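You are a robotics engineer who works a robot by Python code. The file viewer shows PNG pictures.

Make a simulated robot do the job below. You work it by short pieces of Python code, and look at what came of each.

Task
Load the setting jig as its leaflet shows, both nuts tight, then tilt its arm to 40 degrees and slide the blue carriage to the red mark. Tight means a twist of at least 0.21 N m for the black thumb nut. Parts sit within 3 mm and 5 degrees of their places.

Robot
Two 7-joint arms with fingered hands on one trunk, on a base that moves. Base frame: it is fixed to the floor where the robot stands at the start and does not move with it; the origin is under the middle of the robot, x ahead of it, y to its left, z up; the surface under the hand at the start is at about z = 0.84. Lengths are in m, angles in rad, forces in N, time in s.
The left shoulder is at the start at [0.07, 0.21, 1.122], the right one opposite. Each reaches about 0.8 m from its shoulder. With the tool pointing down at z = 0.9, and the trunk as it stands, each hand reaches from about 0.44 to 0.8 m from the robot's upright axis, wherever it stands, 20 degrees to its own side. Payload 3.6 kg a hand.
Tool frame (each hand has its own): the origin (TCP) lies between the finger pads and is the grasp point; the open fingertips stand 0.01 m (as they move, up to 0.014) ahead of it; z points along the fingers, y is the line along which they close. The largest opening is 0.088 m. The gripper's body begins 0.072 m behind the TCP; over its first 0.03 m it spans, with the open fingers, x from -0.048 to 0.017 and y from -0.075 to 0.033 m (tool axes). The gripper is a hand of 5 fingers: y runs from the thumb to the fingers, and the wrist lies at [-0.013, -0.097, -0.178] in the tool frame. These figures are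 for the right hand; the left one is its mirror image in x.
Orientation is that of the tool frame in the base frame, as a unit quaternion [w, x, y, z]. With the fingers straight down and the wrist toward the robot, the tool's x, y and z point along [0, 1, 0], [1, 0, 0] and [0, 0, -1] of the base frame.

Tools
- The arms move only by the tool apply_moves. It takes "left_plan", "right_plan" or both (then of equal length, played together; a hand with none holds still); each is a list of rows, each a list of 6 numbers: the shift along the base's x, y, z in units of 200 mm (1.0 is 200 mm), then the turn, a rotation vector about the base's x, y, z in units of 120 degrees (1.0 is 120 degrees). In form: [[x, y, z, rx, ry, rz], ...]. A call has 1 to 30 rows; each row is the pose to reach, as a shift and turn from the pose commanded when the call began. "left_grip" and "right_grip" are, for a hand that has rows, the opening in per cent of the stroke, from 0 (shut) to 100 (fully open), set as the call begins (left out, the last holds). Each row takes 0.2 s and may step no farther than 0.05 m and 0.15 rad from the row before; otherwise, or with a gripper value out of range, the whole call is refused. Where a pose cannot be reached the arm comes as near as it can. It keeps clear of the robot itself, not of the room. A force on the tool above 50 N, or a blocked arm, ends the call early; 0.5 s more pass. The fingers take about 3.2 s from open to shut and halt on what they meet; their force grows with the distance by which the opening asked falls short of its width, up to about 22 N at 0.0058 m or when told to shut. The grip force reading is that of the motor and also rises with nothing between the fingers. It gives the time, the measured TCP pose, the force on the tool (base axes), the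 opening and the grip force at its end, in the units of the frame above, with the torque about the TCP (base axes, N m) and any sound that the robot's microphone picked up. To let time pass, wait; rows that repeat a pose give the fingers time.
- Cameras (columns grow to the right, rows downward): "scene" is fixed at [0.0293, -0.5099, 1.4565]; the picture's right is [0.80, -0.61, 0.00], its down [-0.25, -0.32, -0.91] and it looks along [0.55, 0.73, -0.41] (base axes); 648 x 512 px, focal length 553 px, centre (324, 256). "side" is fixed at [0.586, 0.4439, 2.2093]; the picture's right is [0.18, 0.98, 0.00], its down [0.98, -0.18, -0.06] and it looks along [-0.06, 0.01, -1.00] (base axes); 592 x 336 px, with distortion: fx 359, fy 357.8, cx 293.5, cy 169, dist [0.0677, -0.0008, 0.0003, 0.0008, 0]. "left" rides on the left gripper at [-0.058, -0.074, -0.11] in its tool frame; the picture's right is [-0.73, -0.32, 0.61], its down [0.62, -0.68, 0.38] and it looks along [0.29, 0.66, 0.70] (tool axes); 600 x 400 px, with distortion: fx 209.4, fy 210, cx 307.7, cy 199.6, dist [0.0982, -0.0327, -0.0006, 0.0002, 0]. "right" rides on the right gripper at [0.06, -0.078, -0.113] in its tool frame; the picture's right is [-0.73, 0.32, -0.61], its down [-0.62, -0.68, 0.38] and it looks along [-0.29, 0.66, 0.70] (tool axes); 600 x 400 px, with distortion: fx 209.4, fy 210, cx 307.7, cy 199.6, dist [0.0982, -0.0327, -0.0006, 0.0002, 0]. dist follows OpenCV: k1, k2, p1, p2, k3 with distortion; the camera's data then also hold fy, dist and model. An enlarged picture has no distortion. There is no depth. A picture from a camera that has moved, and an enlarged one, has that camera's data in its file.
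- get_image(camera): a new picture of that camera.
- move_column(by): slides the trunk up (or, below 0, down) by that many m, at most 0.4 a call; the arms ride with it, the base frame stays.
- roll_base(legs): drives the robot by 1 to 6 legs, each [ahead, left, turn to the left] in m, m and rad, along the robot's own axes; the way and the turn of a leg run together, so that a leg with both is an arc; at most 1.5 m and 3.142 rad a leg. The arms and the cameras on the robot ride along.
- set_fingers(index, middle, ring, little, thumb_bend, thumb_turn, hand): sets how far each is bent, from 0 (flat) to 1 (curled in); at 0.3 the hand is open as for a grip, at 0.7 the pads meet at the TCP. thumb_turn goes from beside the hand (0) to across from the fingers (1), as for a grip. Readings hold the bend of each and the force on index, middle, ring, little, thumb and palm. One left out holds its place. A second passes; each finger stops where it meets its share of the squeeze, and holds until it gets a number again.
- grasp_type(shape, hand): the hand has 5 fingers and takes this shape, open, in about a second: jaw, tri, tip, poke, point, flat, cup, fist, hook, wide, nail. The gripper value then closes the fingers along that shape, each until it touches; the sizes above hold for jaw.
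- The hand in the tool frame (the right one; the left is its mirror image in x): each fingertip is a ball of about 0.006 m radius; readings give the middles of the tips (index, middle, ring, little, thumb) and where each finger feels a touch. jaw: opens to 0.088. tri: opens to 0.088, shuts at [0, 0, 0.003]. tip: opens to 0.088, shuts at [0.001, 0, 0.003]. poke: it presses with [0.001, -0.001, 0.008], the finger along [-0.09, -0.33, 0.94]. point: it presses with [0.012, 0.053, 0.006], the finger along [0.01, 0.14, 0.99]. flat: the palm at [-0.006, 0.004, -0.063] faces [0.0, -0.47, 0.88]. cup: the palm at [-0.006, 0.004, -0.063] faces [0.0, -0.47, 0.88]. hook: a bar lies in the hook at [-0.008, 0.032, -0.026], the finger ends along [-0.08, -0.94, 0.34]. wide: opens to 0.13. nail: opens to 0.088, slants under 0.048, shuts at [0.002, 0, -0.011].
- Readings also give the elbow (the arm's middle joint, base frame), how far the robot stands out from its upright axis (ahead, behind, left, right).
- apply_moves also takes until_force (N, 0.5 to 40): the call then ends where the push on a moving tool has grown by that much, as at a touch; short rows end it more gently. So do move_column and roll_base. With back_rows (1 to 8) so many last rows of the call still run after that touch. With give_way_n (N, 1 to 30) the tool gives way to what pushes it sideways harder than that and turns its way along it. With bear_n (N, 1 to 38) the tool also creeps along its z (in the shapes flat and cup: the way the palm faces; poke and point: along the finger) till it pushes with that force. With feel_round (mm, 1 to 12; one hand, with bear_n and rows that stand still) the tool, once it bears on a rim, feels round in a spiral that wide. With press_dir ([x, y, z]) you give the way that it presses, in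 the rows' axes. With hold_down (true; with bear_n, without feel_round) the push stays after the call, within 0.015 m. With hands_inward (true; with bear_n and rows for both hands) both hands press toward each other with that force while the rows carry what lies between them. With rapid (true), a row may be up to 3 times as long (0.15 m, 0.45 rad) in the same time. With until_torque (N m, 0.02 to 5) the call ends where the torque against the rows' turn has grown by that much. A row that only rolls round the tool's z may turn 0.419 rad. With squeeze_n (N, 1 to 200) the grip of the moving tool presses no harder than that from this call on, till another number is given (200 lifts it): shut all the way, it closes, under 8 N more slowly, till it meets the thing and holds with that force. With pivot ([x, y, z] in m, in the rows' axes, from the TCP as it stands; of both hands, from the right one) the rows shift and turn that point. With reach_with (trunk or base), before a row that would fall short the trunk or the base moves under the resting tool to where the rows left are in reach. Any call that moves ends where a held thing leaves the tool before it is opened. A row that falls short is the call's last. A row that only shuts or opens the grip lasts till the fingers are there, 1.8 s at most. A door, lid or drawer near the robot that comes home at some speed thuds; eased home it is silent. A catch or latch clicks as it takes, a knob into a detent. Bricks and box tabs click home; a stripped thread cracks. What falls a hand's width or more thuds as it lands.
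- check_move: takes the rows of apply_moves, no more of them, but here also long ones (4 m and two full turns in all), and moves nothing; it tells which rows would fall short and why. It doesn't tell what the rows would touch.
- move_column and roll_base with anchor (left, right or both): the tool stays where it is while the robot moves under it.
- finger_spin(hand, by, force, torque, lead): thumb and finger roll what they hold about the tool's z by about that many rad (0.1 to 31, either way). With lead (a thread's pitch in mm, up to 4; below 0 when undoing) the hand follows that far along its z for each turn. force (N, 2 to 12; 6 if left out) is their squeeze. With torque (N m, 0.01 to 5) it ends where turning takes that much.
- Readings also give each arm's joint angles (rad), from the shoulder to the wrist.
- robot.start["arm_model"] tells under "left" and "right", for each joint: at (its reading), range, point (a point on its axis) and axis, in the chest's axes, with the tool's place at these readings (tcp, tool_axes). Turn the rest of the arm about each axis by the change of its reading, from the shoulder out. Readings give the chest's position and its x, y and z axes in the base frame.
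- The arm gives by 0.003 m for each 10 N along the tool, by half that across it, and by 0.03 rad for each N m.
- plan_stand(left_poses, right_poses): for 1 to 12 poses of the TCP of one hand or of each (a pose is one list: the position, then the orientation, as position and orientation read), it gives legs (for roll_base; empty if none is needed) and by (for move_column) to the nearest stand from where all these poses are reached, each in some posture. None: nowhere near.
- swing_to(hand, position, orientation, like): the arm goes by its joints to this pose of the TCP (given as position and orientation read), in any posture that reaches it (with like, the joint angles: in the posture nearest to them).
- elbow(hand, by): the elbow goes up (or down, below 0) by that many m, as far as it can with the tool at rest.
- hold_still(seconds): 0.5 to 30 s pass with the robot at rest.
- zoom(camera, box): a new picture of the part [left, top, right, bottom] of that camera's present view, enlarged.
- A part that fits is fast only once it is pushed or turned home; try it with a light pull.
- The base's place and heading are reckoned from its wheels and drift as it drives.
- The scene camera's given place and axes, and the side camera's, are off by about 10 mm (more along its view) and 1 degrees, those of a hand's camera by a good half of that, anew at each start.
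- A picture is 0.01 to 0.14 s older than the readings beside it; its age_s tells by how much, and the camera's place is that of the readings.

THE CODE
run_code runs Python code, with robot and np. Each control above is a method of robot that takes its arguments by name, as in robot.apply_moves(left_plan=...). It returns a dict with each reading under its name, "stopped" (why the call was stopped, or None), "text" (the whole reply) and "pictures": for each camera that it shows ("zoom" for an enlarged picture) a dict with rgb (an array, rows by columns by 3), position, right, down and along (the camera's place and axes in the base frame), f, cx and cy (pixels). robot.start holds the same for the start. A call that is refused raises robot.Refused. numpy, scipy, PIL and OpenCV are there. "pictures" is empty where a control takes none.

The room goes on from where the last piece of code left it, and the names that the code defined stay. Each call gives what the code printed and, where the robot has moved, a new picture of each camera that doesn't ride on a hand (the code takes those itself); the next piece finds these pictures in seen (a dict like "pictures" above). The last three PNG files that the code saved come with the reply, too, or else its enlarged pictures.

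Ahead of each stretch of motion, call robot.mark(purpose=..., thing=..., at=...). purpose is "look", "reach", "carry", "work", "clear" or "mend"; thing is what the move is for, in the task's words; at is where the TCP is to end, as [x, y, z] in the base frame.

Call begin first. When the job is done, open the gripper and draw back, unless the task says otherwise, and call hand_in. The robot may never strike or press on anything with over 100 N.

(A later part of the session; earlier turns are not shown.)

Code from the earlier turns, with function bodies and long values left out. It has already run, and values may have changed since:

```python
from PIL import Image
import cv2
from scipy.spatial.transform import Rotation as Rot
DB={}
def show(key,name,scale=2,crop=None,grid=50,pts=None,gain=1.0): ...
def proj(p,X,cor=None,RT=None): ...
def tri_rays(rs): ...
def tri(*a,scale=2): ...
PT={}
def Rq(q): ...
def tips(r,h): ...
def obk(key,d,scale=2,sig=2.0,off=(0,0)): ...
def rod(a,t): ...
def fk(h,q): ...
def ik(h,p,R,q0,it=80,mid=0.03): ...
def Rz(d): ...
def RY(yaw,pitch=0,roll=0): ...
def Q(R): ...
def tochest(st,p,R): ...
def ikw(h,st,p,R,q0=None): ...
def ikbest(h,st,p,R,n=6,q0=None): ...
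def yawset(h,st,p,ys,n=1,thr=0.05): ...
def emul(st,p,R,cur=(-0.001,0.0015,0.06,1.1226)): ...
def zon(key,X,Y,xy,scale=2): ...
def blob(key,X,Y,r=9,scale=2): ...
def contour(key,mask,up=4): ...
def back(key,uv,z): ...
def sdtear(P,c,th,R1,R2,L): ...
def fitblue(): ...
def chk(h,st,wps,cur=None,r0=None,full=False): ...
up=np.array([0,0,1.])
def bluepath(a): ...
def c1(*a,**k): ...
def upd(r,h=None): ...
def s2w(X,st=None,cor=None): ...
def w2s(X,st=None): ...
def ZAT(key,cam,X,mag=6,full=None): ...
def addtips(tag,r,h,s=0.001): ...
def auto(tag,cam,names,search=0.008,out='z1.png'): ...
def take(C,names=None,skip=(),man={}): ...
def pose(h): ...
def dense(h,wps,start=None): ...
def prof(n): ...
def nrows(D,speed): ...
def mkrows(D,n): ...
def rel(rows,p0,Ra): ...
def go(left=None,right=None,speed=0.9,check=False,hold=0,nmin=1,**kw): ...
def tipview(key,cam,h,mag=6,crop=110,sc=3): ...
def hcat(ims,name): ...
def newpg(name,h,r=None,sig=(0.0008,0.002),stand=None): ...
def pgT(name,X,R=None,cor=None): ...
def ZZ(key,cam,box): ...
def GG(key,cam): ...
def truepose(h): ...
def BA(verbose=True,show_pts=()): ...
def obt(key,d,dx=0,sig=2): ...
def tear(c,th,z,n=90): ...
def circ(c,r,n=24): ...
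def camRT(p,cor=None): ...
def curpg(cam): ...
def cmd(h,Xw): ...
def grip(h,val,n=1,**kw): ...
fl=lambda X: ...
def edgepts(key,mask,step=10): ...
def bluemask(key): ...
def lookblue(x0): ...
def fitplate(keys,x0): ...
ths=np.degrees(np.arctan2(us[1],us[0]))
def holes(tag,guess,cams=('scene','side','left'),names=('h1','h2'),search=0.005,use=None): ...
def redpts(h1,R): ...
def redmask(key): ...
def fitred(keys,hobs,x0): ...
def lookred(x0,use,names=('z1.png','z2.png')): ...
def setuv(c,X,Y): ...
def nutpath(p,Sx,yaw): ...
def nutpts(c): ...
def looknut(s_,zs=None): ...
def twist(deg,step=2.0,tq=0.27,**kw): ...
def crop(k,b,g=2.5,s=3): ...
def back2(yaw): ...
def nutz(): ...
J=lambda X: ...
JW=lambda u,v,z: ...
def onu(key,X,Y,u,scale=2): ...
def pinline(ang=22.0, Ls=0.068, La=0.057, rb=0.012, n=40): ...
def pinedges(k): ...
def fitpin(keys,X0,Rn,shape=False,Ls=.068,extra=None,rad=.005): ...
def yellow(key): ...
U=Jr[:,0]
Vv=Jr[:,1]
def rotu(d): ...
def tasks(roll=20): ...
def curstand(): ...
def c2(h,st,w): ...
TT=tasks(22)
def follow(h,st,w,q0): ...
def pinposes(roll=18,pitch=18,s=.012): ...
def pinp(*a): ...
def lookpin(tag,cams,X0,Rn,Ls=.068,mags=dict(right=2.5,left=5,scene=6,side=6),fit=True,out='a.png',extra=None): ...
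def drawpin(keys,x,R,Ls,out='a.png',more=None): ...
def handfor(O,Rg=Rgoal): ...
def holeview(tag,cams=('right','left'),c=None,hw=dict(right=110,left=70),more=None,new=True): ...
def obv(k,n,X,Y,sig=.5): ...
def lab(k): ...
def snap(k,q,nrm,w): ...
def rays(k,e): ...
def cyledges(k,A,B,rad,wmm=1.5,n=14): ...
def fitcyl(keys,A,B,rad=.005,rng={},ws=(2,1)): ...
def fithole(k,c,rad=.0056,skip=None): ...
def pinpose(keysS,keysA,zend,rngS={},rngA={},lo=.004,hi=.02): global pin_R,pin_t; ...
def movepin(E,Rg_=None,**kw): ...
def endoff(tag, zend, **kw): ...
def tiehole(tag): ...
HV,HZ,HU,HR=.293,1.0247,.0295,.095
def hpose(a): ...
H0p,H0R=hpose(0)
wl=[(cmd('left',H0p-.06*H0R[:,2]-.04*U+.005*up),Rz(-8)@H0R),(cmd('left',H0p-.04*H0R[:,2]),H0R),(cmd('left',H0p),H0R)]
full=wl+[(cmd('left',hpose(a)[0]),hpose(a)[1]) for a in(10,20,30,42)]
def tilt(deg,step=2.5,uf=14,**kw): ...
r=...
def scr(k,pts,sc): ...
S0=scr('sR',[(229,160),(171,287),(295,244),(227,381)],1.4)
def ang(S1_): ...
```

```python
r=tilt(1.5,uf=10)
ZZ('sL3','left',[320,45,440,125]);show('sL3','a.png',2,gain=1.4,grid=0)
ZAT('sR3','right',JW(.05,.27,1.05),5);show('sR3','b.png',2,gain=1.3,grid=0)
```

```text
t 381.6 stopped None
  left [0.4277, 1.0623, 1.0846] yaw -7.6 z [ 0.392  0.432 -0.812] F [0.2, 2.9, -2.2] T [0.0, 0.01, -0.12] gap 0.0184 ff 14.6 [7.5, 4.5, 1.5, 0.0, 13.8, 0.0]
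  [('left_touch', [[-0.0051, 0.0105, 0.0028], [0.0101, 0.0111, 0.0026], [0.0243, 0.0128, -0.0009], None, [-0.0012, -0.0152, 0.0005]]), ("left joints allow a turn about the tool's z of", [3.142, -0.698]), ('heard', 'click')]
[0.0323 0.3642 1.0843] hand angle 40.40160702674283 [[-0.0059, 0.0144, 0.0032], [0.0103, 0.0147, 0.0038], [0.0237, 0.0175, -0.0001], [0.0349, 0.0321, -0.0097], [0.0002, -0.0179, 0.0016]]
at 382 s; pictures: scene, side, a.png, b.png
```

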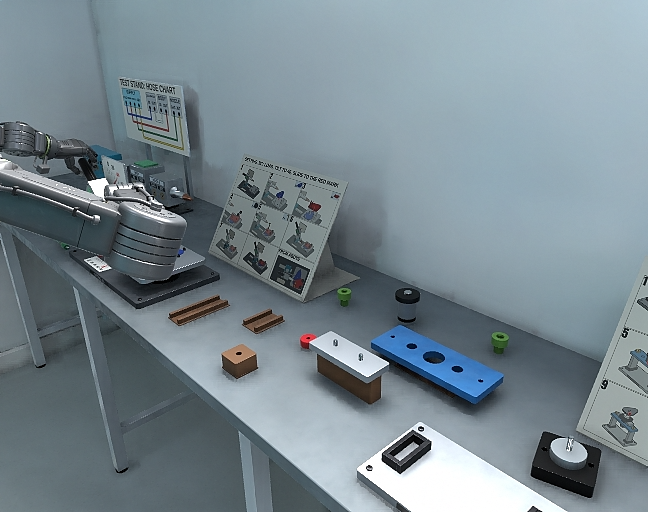

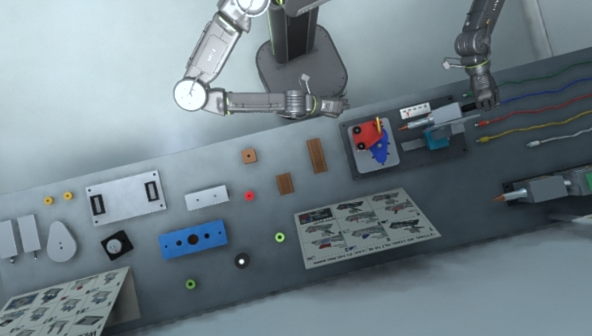

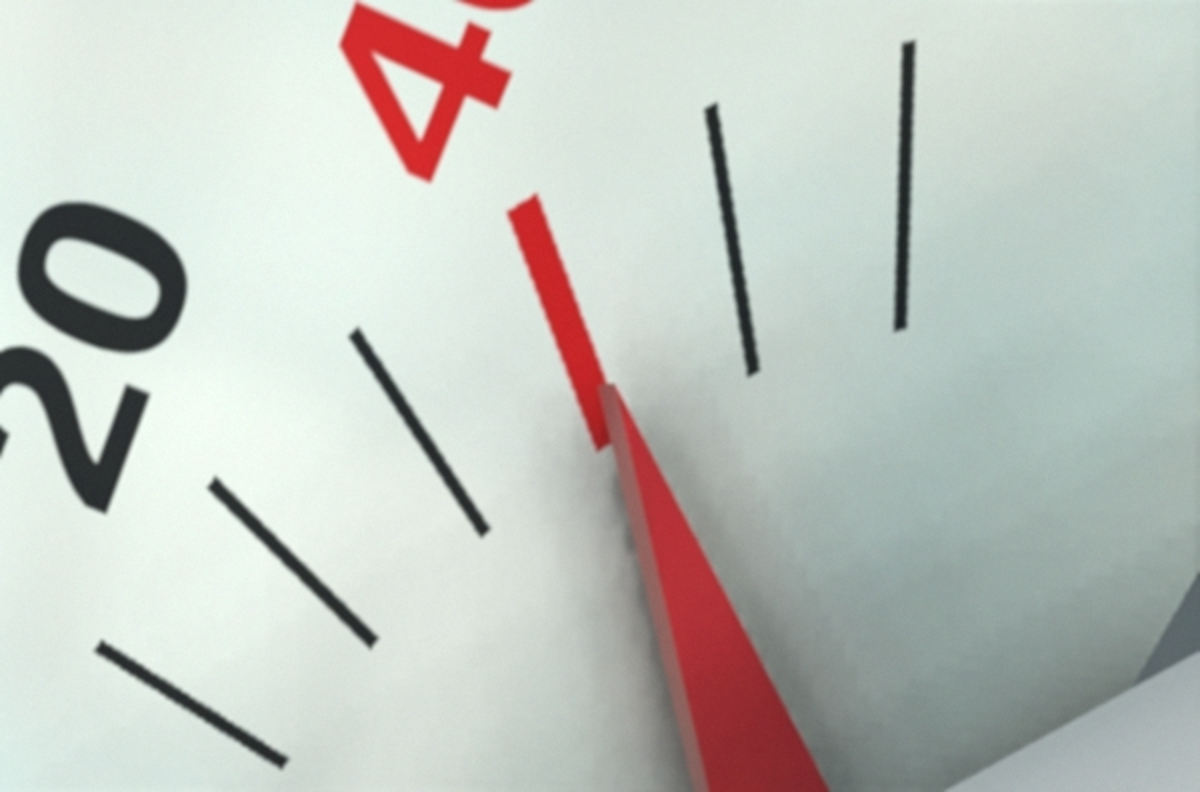

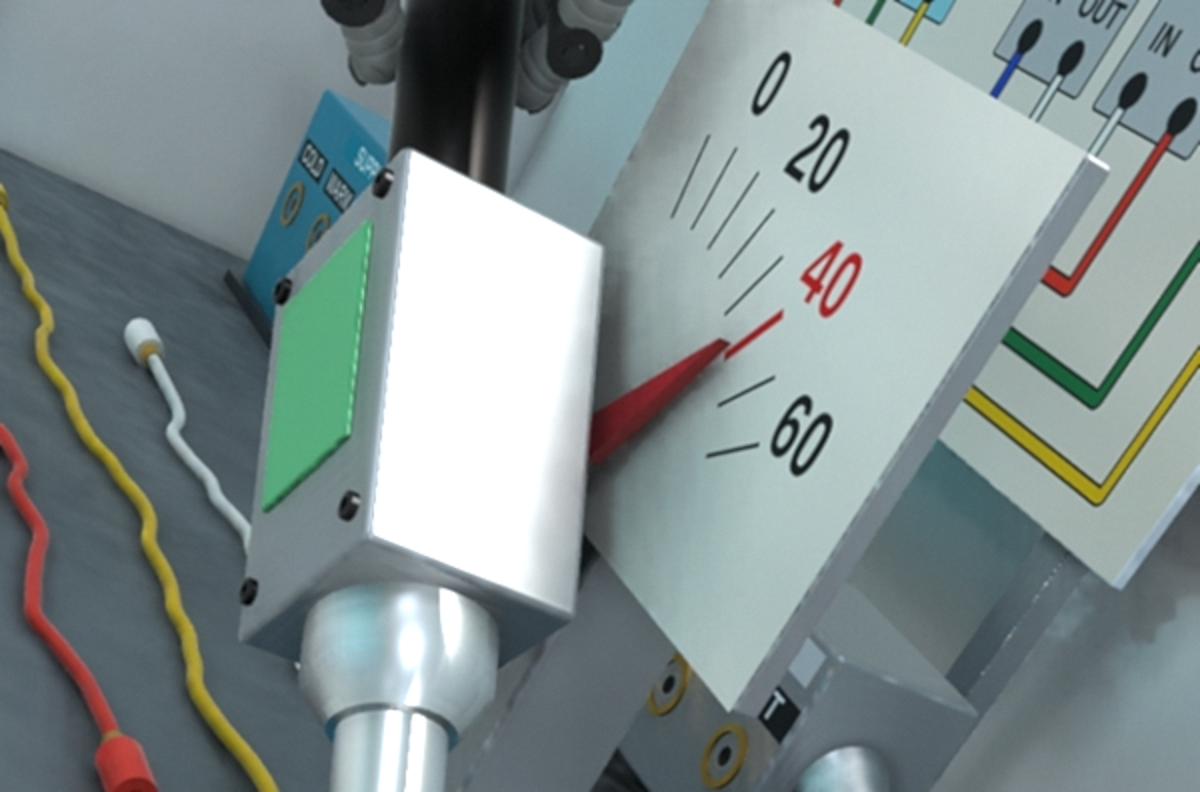

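```python
ang(scr('sR3',[(383,183),(283,291),(349,505),(248,591)],2))
kc=JW(.0237,.291,.903)
ZAT('kR','right',kc-.02*up-.02*Vv,6);ZAT('kL','left',kc,4)
cyl=np.vstack([circ(JW(.0237,.291,z),.014) for z in(.889,.916)])
hcat([(show(k,'b.png',1.4,grid=0,gain=1.8,pts=proj(k,cyl)-.5),Image.open('b.png').copy())[1] for k in('kR','kL')],'b.png')
Rk=TT['k291'][2]
HS=np.array([[-.005,.036,.004,.007],[.009,.036,.003,.007],[.023,.037,0,.007],[.035,.034,-.009,.007],[0,-.037,.003,.008],[-.005,.05,-.02,.009],[.01,.052,-.02,.009],[.038,.045,-.03,.009],[-.005,.04,-.05,.012],[.035,.035,-.055,.012],[0,-.043,-.025,.011],[0,-.035,-.06,.02],[.01,0,-.085,.035],[.013,-.04,-.12,.038],[.013,-.097,-.178,.05],[-.062,-.084,-.12,.028]])
def clear(p,R,dv=0):
    X=np.array([J(x) for x in p+HS[:,:3]@R.T]);o={};Y=X-[0,dv,0]
    a=np.radians(40);dy,dz=Y[:,1]-HV,Y[:,2]-HZ;B=np.c_[Y[:,0]-HU,dy*np.cos(a)+dz*np.sin(a),-dy*np.sin(a)+dz*np.cos(a)]
    box=lambda P,lo,hi:np.linalg.norm(np.maximum(np.maximum(np.array(lo)-P,P-np.array(hi)),0),axis=1)
    o['box']=box(B,[-.027,-.044,-.026],[.025,.04,.026]);o['rod']=box(B,[0,-.17,0],[0,.125,0])-.012;o['ball']=np.linalg.norm(B-[0,-.052,0],axis=1)-.02
    o['plate']=box(Y,[.063,.195,1.025],[.07,.333,1.125]);o['base']=X[:,2]-.862;o['knob']=box(Y,[.0237,.291,.86],[.0237,.291,.908])-.014
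    o['bar']=box(Y,[-.011,.28,.86],[.06,.302,.873]);o['nest']=box(X,[-.028,-.02,.86],[.12,.11,.995]);o['car']=box(Y,[.052,.255,.86],[.12,.327,.89])
    return {k:(v-HS[:,3]).min() for k,v in o.items()}
p,R=truepose('left');p0,R0_=pose('left')
Kp=JW(.0225,.291,.906)
def slerp(Ra,Rb,t): return Rot.from_rotvec(t*Rot.from_matrix(Rb@Ra.T).as_rotvec()).as_matrix()@Ra
wk=[(p-.035*R[:,2]-.005*U,R0_),(JW(-.075,.34,1.115),slerp(R0_,Rk,.2)),(JW(-.10,.31,1.02),slerp(R0_,Rk,.75)),(Kp-.065*U+.04*up,Rk),(Kp,Rk)]
wk=[(cmd('left',a),b) for a,b in wk]
D=dense('left',wk)
cs=[clear(s2w(D[2][i]),D[3][i].as_matrix()) for i in range(0,600,6)]+[clear(Kp,Rk)]
print({k:(round(min(c[k] for c in cs),4),int(np.argmin([c[k] for c in cs]))) for k in cs[0]})
print(clear(Kp-.0686*Vv,Rk,-.0686))
go(left=wk+[(cmd('left',Kp-.07*Vv),Rk),(cmd('left',Kp-.07*Vv-.1*U+.06*up),Rk)],check=True)
```

```text
angle 39.92 centre [0.2917 1.0247] [0.2897 1.0227]
{'box': (np.float64(0.0224), 100), 'rod': (np.float64(0.0145), 0), 'ball': (np.float64(0.031), 100), 'plate': (np.float64(-0.0032), 1), 'base': (np.float64(0.0158), 100), 'knob': (np.float64(0.0149), 99), 'bar': (np.float64(0.0189), 100), 'nest': (np.float64(0.0753), 100), 'car': (np.float64(0.022), 100)}
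{'box': np.float64(0.022382958387148235), 'rod': np.float64(0.03322123922755982), 'ball': np.float64(0.03096156069918374), 'plate': np.float64(0.06522000000000001), 'base': np.float64(0.015809999999999998), 'knob': np.float64(0.015016646255434897), 'bar': np.float64(0.018854904757124917), 'nest': np.float64(0.017547557563496175), 'car': np.float64(0.02195017271105652)}
23 rows: every row is in reach
at 382 s; pictures: scene, side, b.png
```

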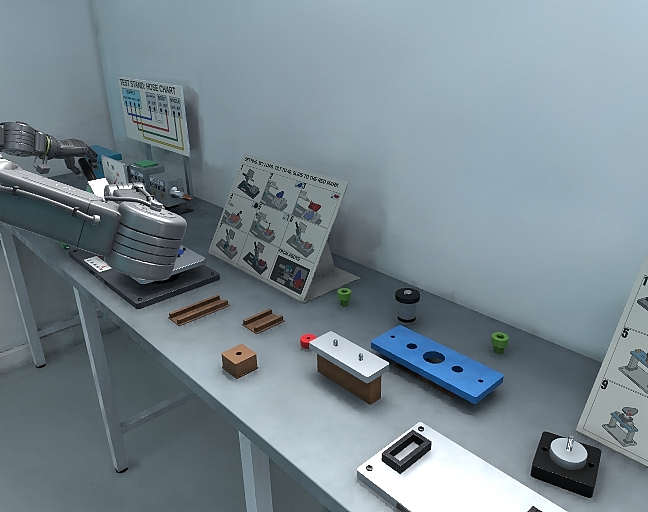

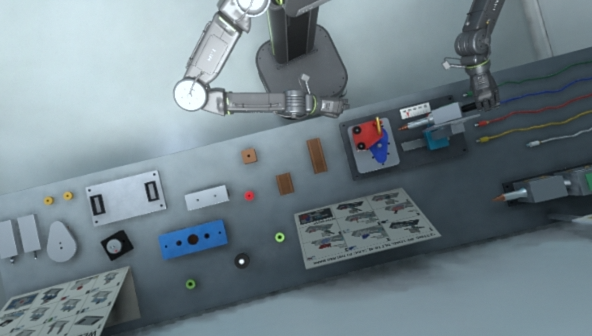

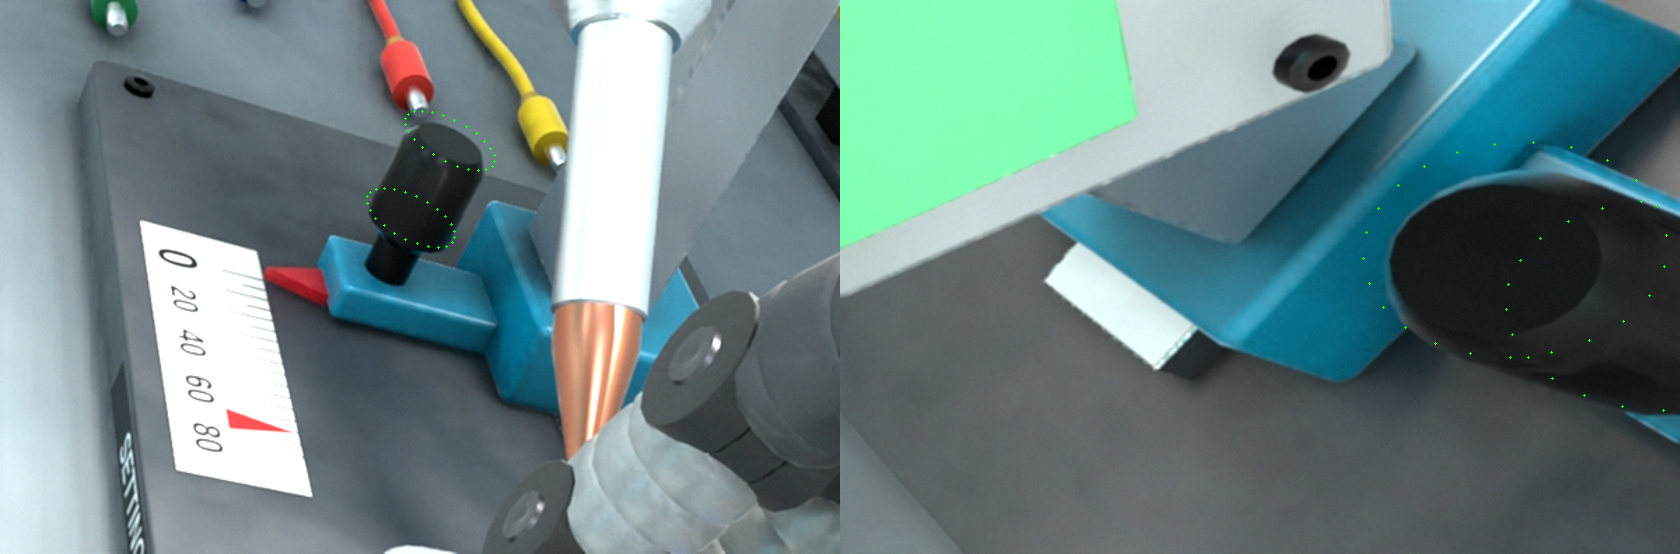

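```python
HS0=HS.copy()
def setgap(g):
    global HS
    HS=HS0.copy();d=(.06-g)/2;HS[:4,1]-=d;HS[4,1]+=d;HS[5:8,1]-=.7*d;HS[10,1]+=.6*d
setgap(.042)
Kp=JW(.021,.2902,.905)
wk=[(p+.033*up-.018*U+.004*Vv,R0_),(JW(-.075,.355,1.122),slerp(R0_,Rk,.15)),(JW(-.10,.31,1.02),slerp(R0_,Rk,.75)),(Kp-.06*U+.036*up,Rk),(Kp,Rk)]
wk=[(cmd('left',a),b) for a,b in wk]
D=dense('left',wk)
cs=[clear(s2w(D[2][i]),D[3][i].as_matrix()) for i in range(0,600,6)]+[clear(Kp,Rk)]
mn={k:(round(min(c[k] for c in cs),4),int(np.argmin([c[k] for c in cs]))) for k in cs[0]};print(mn)
if min(v[0] for v in mn.values())>.003 and go(left=wk+[(cmd('left',Kp-.07*Vv),Rk)],check=True):
    robot.mark(purpose='clear',thing="black handle of the jig's arm",at=fl(wk[1][0]))
    r=grip('left',32.5,1)
    robot.mark(purpose='reach',thing='black knob of the blue carriage',at=fl(wk[-1][0]))
    r=go(left=wk[:-1]+[(cmd('left',Kp-.03*U+.016*up),Rk)],speed=.7)
    print(J(truepose('left')[0]),r['left_joint angles'],r['left_elbow'])
    GG('lf','left');show('lf','a.png',2,gain=1.4,pts={'k':proj('lf',Kp)})
    ZAT('kR','right',kc-.02*Vv-.02*U,4);show('kR','b.png',2,gain=1.5,grid=0)
```

```text
{'box': (np.float64(0.0237), 100), 'rod': (np.float64(0.0056), 1), 'ball': (np.float64(0.0327), 100), 'plate': (np.float64(0.0014), 0), 'base': (np.float64(0.0148), 100), 'knob': (np.float64(0.0052), 99), 'bar': (np.float64(0.0101), 100), 'nest': (np.float64(0.0743), 100), 'car': (np.float64(0.0226), 100)}
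at 382 s; pictures: none, as the robot has not moved
```

```python
w1=[(cmd('left',p-.022*R[:,2]+.004*(Vv*.766+up*.643)-.001*U),R0_),(cmd('left',JW(-.03,.36,1.13)),R0_)]
setgap(.033);D=dense('left',w1)
cs=[clear(s2w(D[2][i]),D[3][i].as_matrix()) for i in range(0,600,6)]
print({k:(round(min(c[k] for c in cs),4),int(np.argmin([c[k] for c in cs]))) for k in('rod','plate','box')})
w2=[(JW(-.09,.34,1.095),slerp(R0_,Rk,.3)),(JW(-.10,.305,1.01),slerp(R0_,Rk,.8)),(Kp-.065*U+.038*up,Rk),(Kp-.03*U+.016*up,Rk)]
w2=[(cmd('left',a),b) for a,b in w2]
setgap(.054);D=dense('left',w2,start=w1[-1])
cs=[clear(s2w(D[2][i]),D[3][i].as_matrix()) for i in range(0,600,6)]
mn={k:(round(min(c[k] for c in cs),4),int(np.argmin([c[k] for c in cs]))) for k in cs[0]};print(mn)
if min(v[0] for v in mn.values())>.008 and go(left=w1+w2+[(cmd('left',Kp),Rk),(cmd('left',Kp-.07*Vv),Rk)],check=True):
    robot.mark(purpose='clear',thing="black handle of the jig's arm",at=fl(w1[-1][0]))
    r=grip('left',25.5,1);print(r['left_fingertips'])
    if max(r['left_finger forces'])<1.5:
        r=go(left=w1,speed=.4)
        robot.mark(purpose='reach',thing='black knob of the blue carriage',at=fl(cmd('left',Kp)))
        r=go(left=w2,speed=.8,left_grip=41.5)
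        print(J(truepose('left')[0]),r['left_joint angles'],r['left_elbow'])
    GG('lf','left');show('lf','a.png',2,gain=1.4,pts={'k':proj('lf',Kp)})
    ZAT('kR','right',kc-.02*Vv-.02*U,4);show('kR','b.png',2,gain=1.5,grid=0)
```

```text
{'rod': (np.float64(0.0004), 6), 'plate': (np.float64(0.0009), 12), 'box': (np.float64(0.042), 0)}
{'box': (np.float64(0.0471), 99), 'rod': (np.float64(0.0356), 0), 'ball': (np.float64(0.0504), 99), 'plate': (np.float64(0.0581), 0), 'base': (np.float64(0.0339), 99), 'knob': (np.float64(0.0274), 99), 'bar': (np.float64(0.0369), 99), 'nest': (np.float64(0.0886), 99), 'car': (np.float64(0.0627), 99)}
21 rows: every row is in reach
t 383.3 stopped None
  left [0.4272, 1.0609, 1.0859] yaw -7.6 z [ 0.392  0.432 -0.812] F [-0.1, -0.2, -0.1] T [0.03, 0.02, 0.0] gap 0.0331 ff 0.0 [0.0, 0.1, 0.0, 0.0, 0.0, 0.0]
  [('left_mean force', [0.36, 1.07, -0.27]), ('right_mean force', [0.08, -0.08, 0.22]), ("left joints allow a turn about the tool's z of", [3.142, -0.698])]
[[-0.0046, 0.023, 0.0038], [0.0093, 0.0227, 0.0042], [0.024, 0.0235, 0.0003], [0.0358, 0.0329, -0.0103], [0.0, -0.0236, 0.0031]]
t 384.8 stopped None
  left [0.3664, 1.0541, 1.1293] yaw -7.6 z [ 0.392  0.432 -0.812] F [0.1, 0.0, 0.3] T [-0.05, 0.01, 0.0] gap 0.033 ff 0.1 [0.0, 0.0, 0.0, 0.0, 0.0, 0.0]
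  [("left joints allow a turn about the tool's z of", [2.793, -0.524])]
t 391.2 stopped None
  left [0.3911, 0.9847, 0.9219] yaw 94.1 z [ 0.764  0.053 -0.644] F [0.2, -0.1, -1.2] T [0.04, -0.01, 0.04] gap 0.0537 ff 0.2 [0.1, 0.0, 0.0, 0.1, 0.0, 0.0]
  [("left joints allow a turn about the tool's z of", [2.793, -0.524])]
[-0.0099  0.2894  0.9217] [0.007, 0.211, -0.253, 1.888, -0.597, -1.178, 2.061] [-0.0375, 0.8839, 0.98]
at 391 s; pictures: scene, side, a.png, b.png
```

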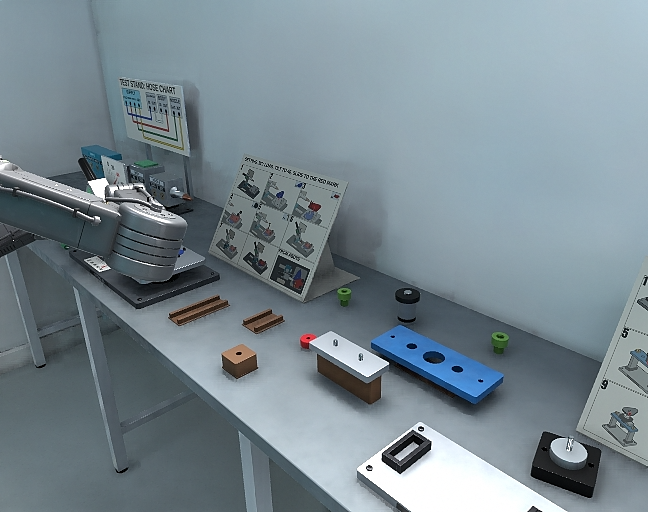

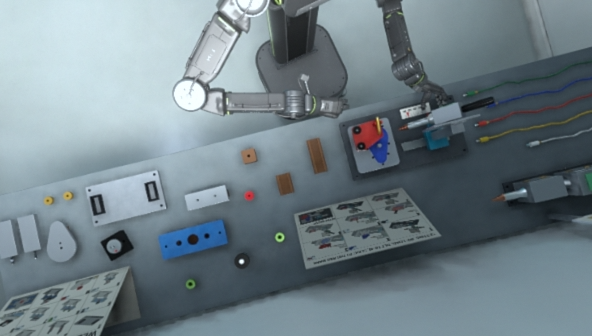

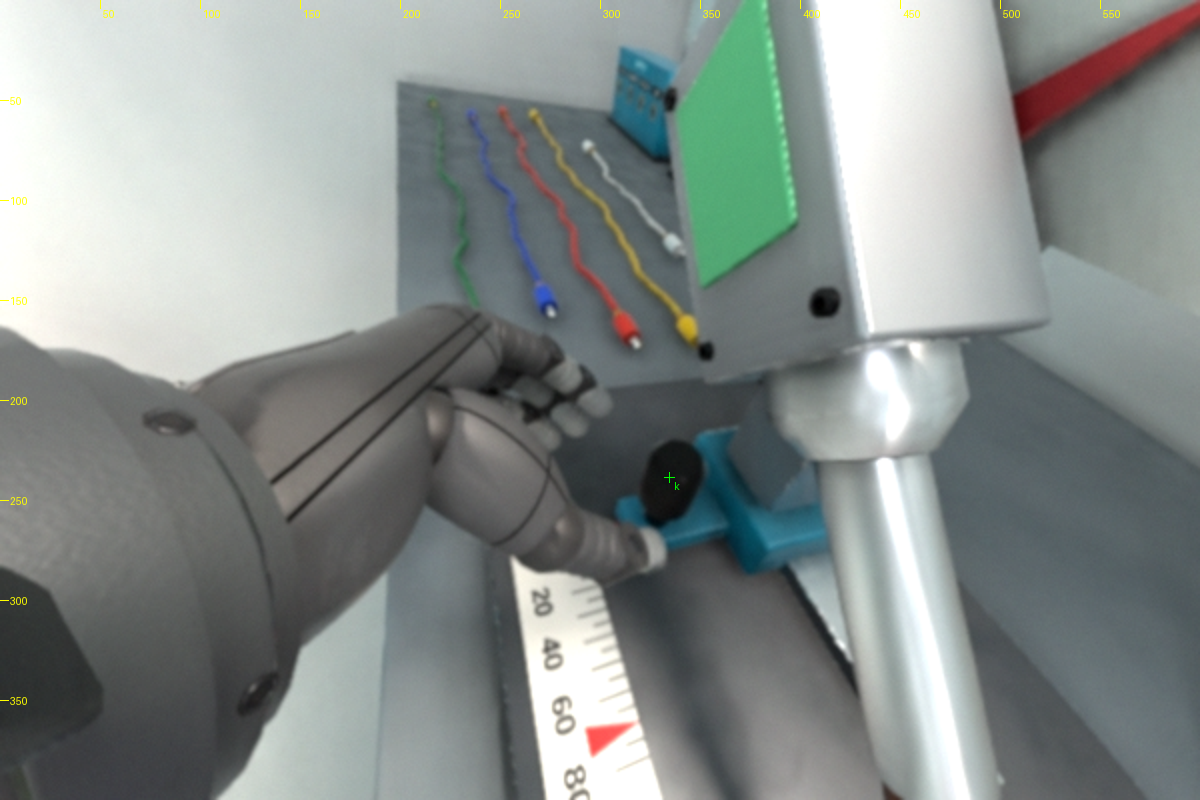

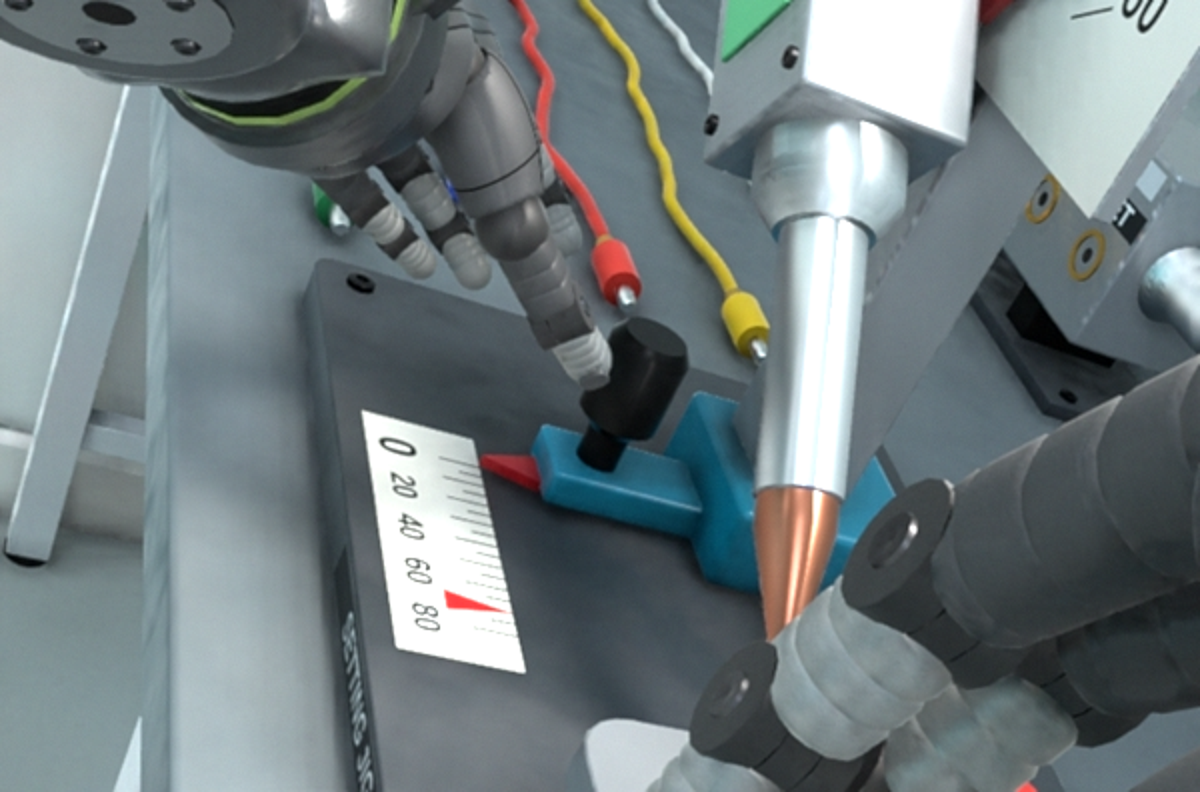

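```python
r=go(left=[(cmd('left',JW(.0212,.2897,.9048)),Rk)],speed=.25)
print(J(truepose('left')[0]))
r=grip('left',0,1,squeeze_n=12);print(r['left_fingertips'],J(truepose('left')[0]))
ZAT('cR','right',JW(-.011,.25,.865),6);show('cR','a.png',2,gain=1.2,grid=0)
ZAT('cD','side',JW(.03,.24,.95),6);show('cD','b.png',2,gain=1.3,grid=0)
GG('lf','left');show('lf','c.png',2,gain=1.3)
```

```text
t 392.5 stopped None
  left [0.4208, 0.9869, 0.9049] yaw 94.1 z [ 0.767  0.058 -0.639] F [0.2, 0.2, 0.5] T [0.03, -0.03, 0.02] gap 0.0537 ff 0.0 [0.0, 0.0, 0.1, 0.0, 0.0, 0.0]
  [("left joints allow a turn about the tool's z of", [2.793, -0.698])]
[0.0199 0.2894 0.9047]
t 394.5 stopped None
  left [0.4214, 0.9883, 0.9037] yaw 94.2 z [ 0.766  0.057 -0.64 ] F [-0.4, 0.7, 0.5] T [0.0, -0.02, -0.03] gap 0.0215 ff 12.1 [6.8, 2.9, 0.1, 0.1, 8.9, 0.0]
  [('left_mean force', [-0.13, 0.48, -0.04]), ('left_touch', [[-0.0037, 0.0156, 0.0025], [0.0091, 0.0146, 0.0038], None, None, [-0.0001, -0.0096, 0.0026]]), ('right_mean force', [-0.13, -0.04, -0.11]), ("left joints allow a turn about the tool's z of", [2.793, -0.698])]
[[-0.0047, 0.018, 0.0031], [0.0097, 0.018, 0.0023], [0.0241, 0.0118, 0.0], [0.0361, 0.0128, -0.0098], [-0.0006, -0.0147, 0.0023]] [0.0206 0.2908 0.9035]
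at 395 s; pictures: scene, side, a.png, b.png, c.png
```

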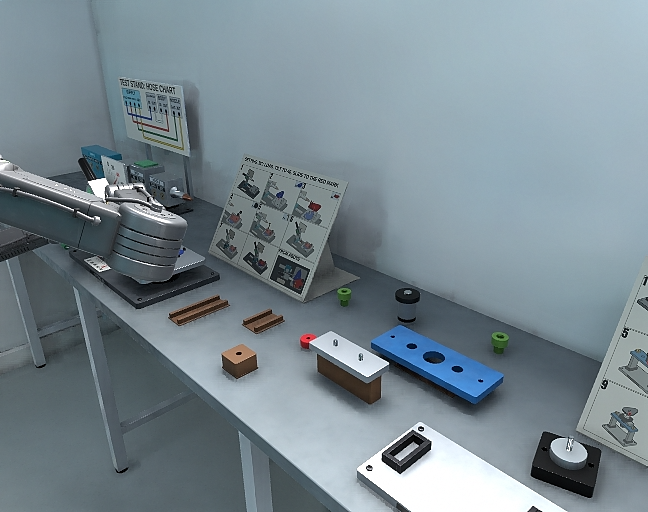

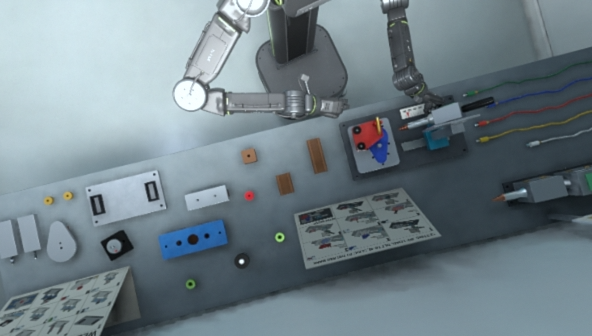

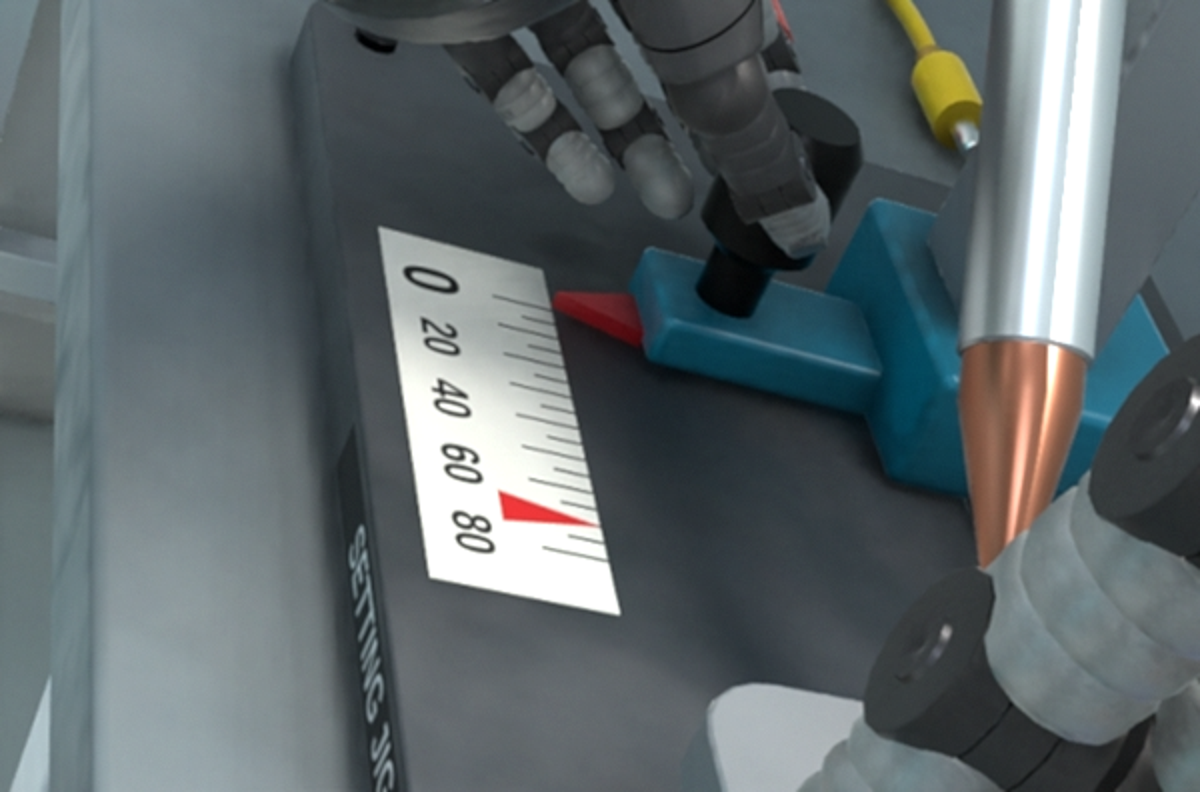

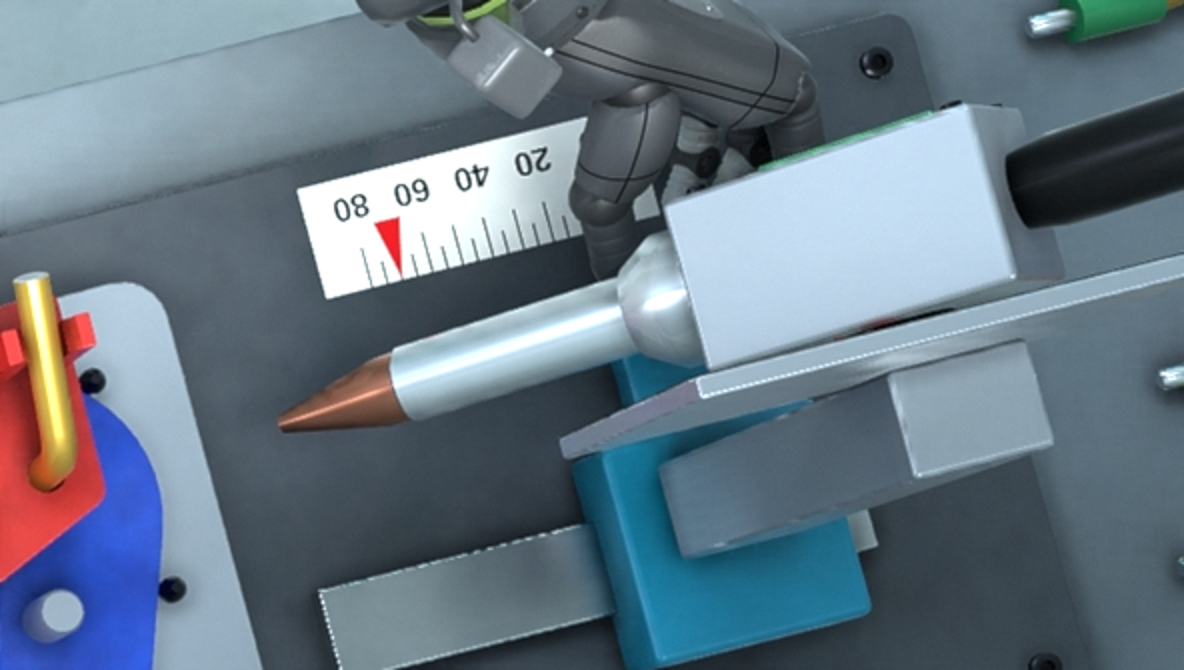

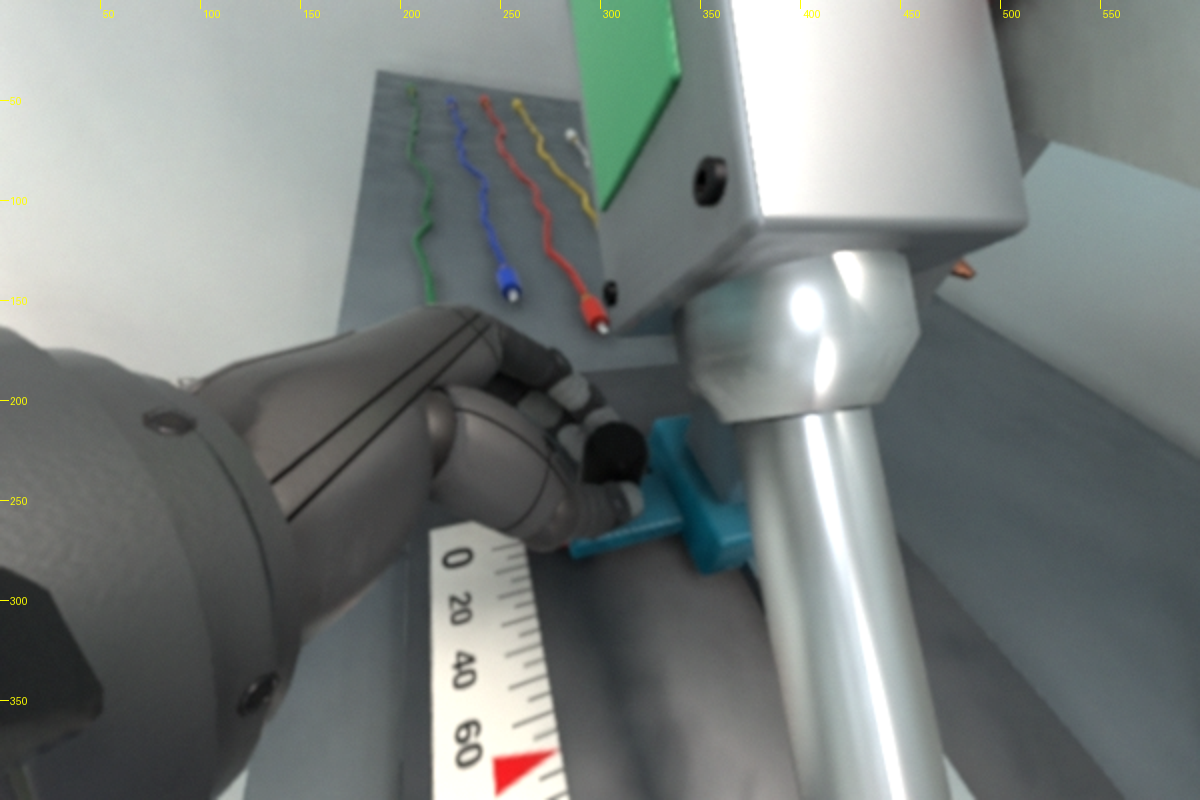

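```python
def onzJ(k,X,Y,z,sc=2):
    T,d=rays(k,np.array([[(X+.5)/sc,(Y+.5)/sc]]));return J(T+d[0]*(z-T[2])/d[0,2])
def ortho(k,z,u0,u1,v0,v1,res=.0002):
    uu,vv=np.meshgrid(np.arange(u0,u1,res),np.arange(v0,v1,res),indexing='ij');X=JW(0,0,z)+uu[...,None]*U+vv[...,None]*Vv;q=(proj(k,X)-.5).astype(np.float32)
    return cv2.remap(np.asarray(DB[k]['rgb']),q[...,0],q[...,1],cv2.INTER_CUBIC)
def travel(k):
    t=ortho('sD',1.124,.056,.074,.186,.215);im=ortho(k,1.124,.053,.077,.096,.225)
    m=cv2.matchTemplate(im,t,cv2.TM_CCOEFF_NORMED);i,j=np.unravel_index(m.argmax(),m.shape);d=.186-(.096+j*.0002);print('travel mm %.1f'%(d*1e3),'du %.1f'%(i*.2-3),'score %.2f'%m.max());return d
print(onzJ('sD',514,436,1.124),onzJ('cD',696,380,1.124),onzJ('sD',443,308,.861),onzJ('sD',266,352,.861),onzJ('sD',448,305,.865))
d0=travel('cD')
def slide(dist,step=.005,uf=16):
    n=max(int(np.ceil(abs(dist)/step)),1);w=np.ones(n+3);w[0]=w[-2]=.4;w[-1]=.15;w[1]=w[-3]=.7;a=np.cumsum(w)/w.sum()*dist
    r=upd(robot.apply_moves(left_plan=[[float(x) for x in np.r_[-Vv*t/.2,0,0,0]] for t in a],until_force=uf),'left');print(J(truepose('left')[0]),r['left_fingertips']);return r
if -.001<d0<.005:
    robot.mark(purpose='work',thing='blue carriage: slide to the red mark',at=fl(pose('left')[0]-(.07-d0)*Vv))
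    r=slide(.07-d0)
    ZAT('cR2','right',JW(-.011,.23,.865),6);show('cR2','a.png',2,gain=1.2,grid=0)
    ZAT('cD2','side',JW(.03,.2,.95),6);show('cD2','b.png',2,gain=1.3,grid=0);travel('cD2')
    ZAT('cL2','left',PT['rm'],3);show('cL2','c.png',2,gain=1.3,grid=0)
```

```text
[0.0631 0.1933 1.124 ] [0.063  0.1928 1.124 ] [-0.01    0.2904  0.861 ] [-0.0103  0.2208  0.861 ] [-0.0102  0.2909  0.865 ]
travel mm 17.8 du 0.6 score 0.60
at 395 s; pictures: none, as the robot has not moved
```

```python
d0=.0005
robot.mark(purpose='work',thing='blue carriage: slide to the red mark',at=fl(pose('left')[0]-(.07-d0)*Vv))
r=slide(.07-d0)
ZAT('cR2','right',JW(-.011,.23,.865),6);show('cR2','a.png',2,gain=1.2,grid=0)
ZAT('cD2','side',JW(.03,.24,.95),6);show('cD2','b.png',2,gain=1.3,grid=0,pts={'goal':proj('cD2',JW(.063,.1233,1.124))-.5})
ZAT('cL2','left',PT['rm'],3);show('cL2','c.png',2,gain=1.3,grid=0)
```

```text
t 398.3 stopped None
  left [0.4266, 0.9213, 0.9041] yaw 94.4 z [ 0.765  0.061 -0.641] F [-1.5, 6.5, -2.6] T [0.06, 0.04, 0.04] gap 0.0204 ff 11.9 [8.5, 5.2, 0.1, 0.1, 7.4, 0.0]
  [('left_touch', [[-0.0049, 0.0158, 0.0028], [0.0073, 0.0149, 0.0041], None, None, [-0.0005, -0.0088, 0.0032]]), ("left joints allow a turn about the tool's z of", [3.665, -0.524])]
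[0.021  0.2236 0.9039] [[-0.005, 0.02, 0.0039], [0.0095, 0.0192, 0.003], [0.0241, 0.0118, 0.0], [0.0361, 0.0128, -0.0098], [0.0001, -0.0131, 0.0009]]
at 398 s; pictures: scene, side, a.png, b.png, c.png
```

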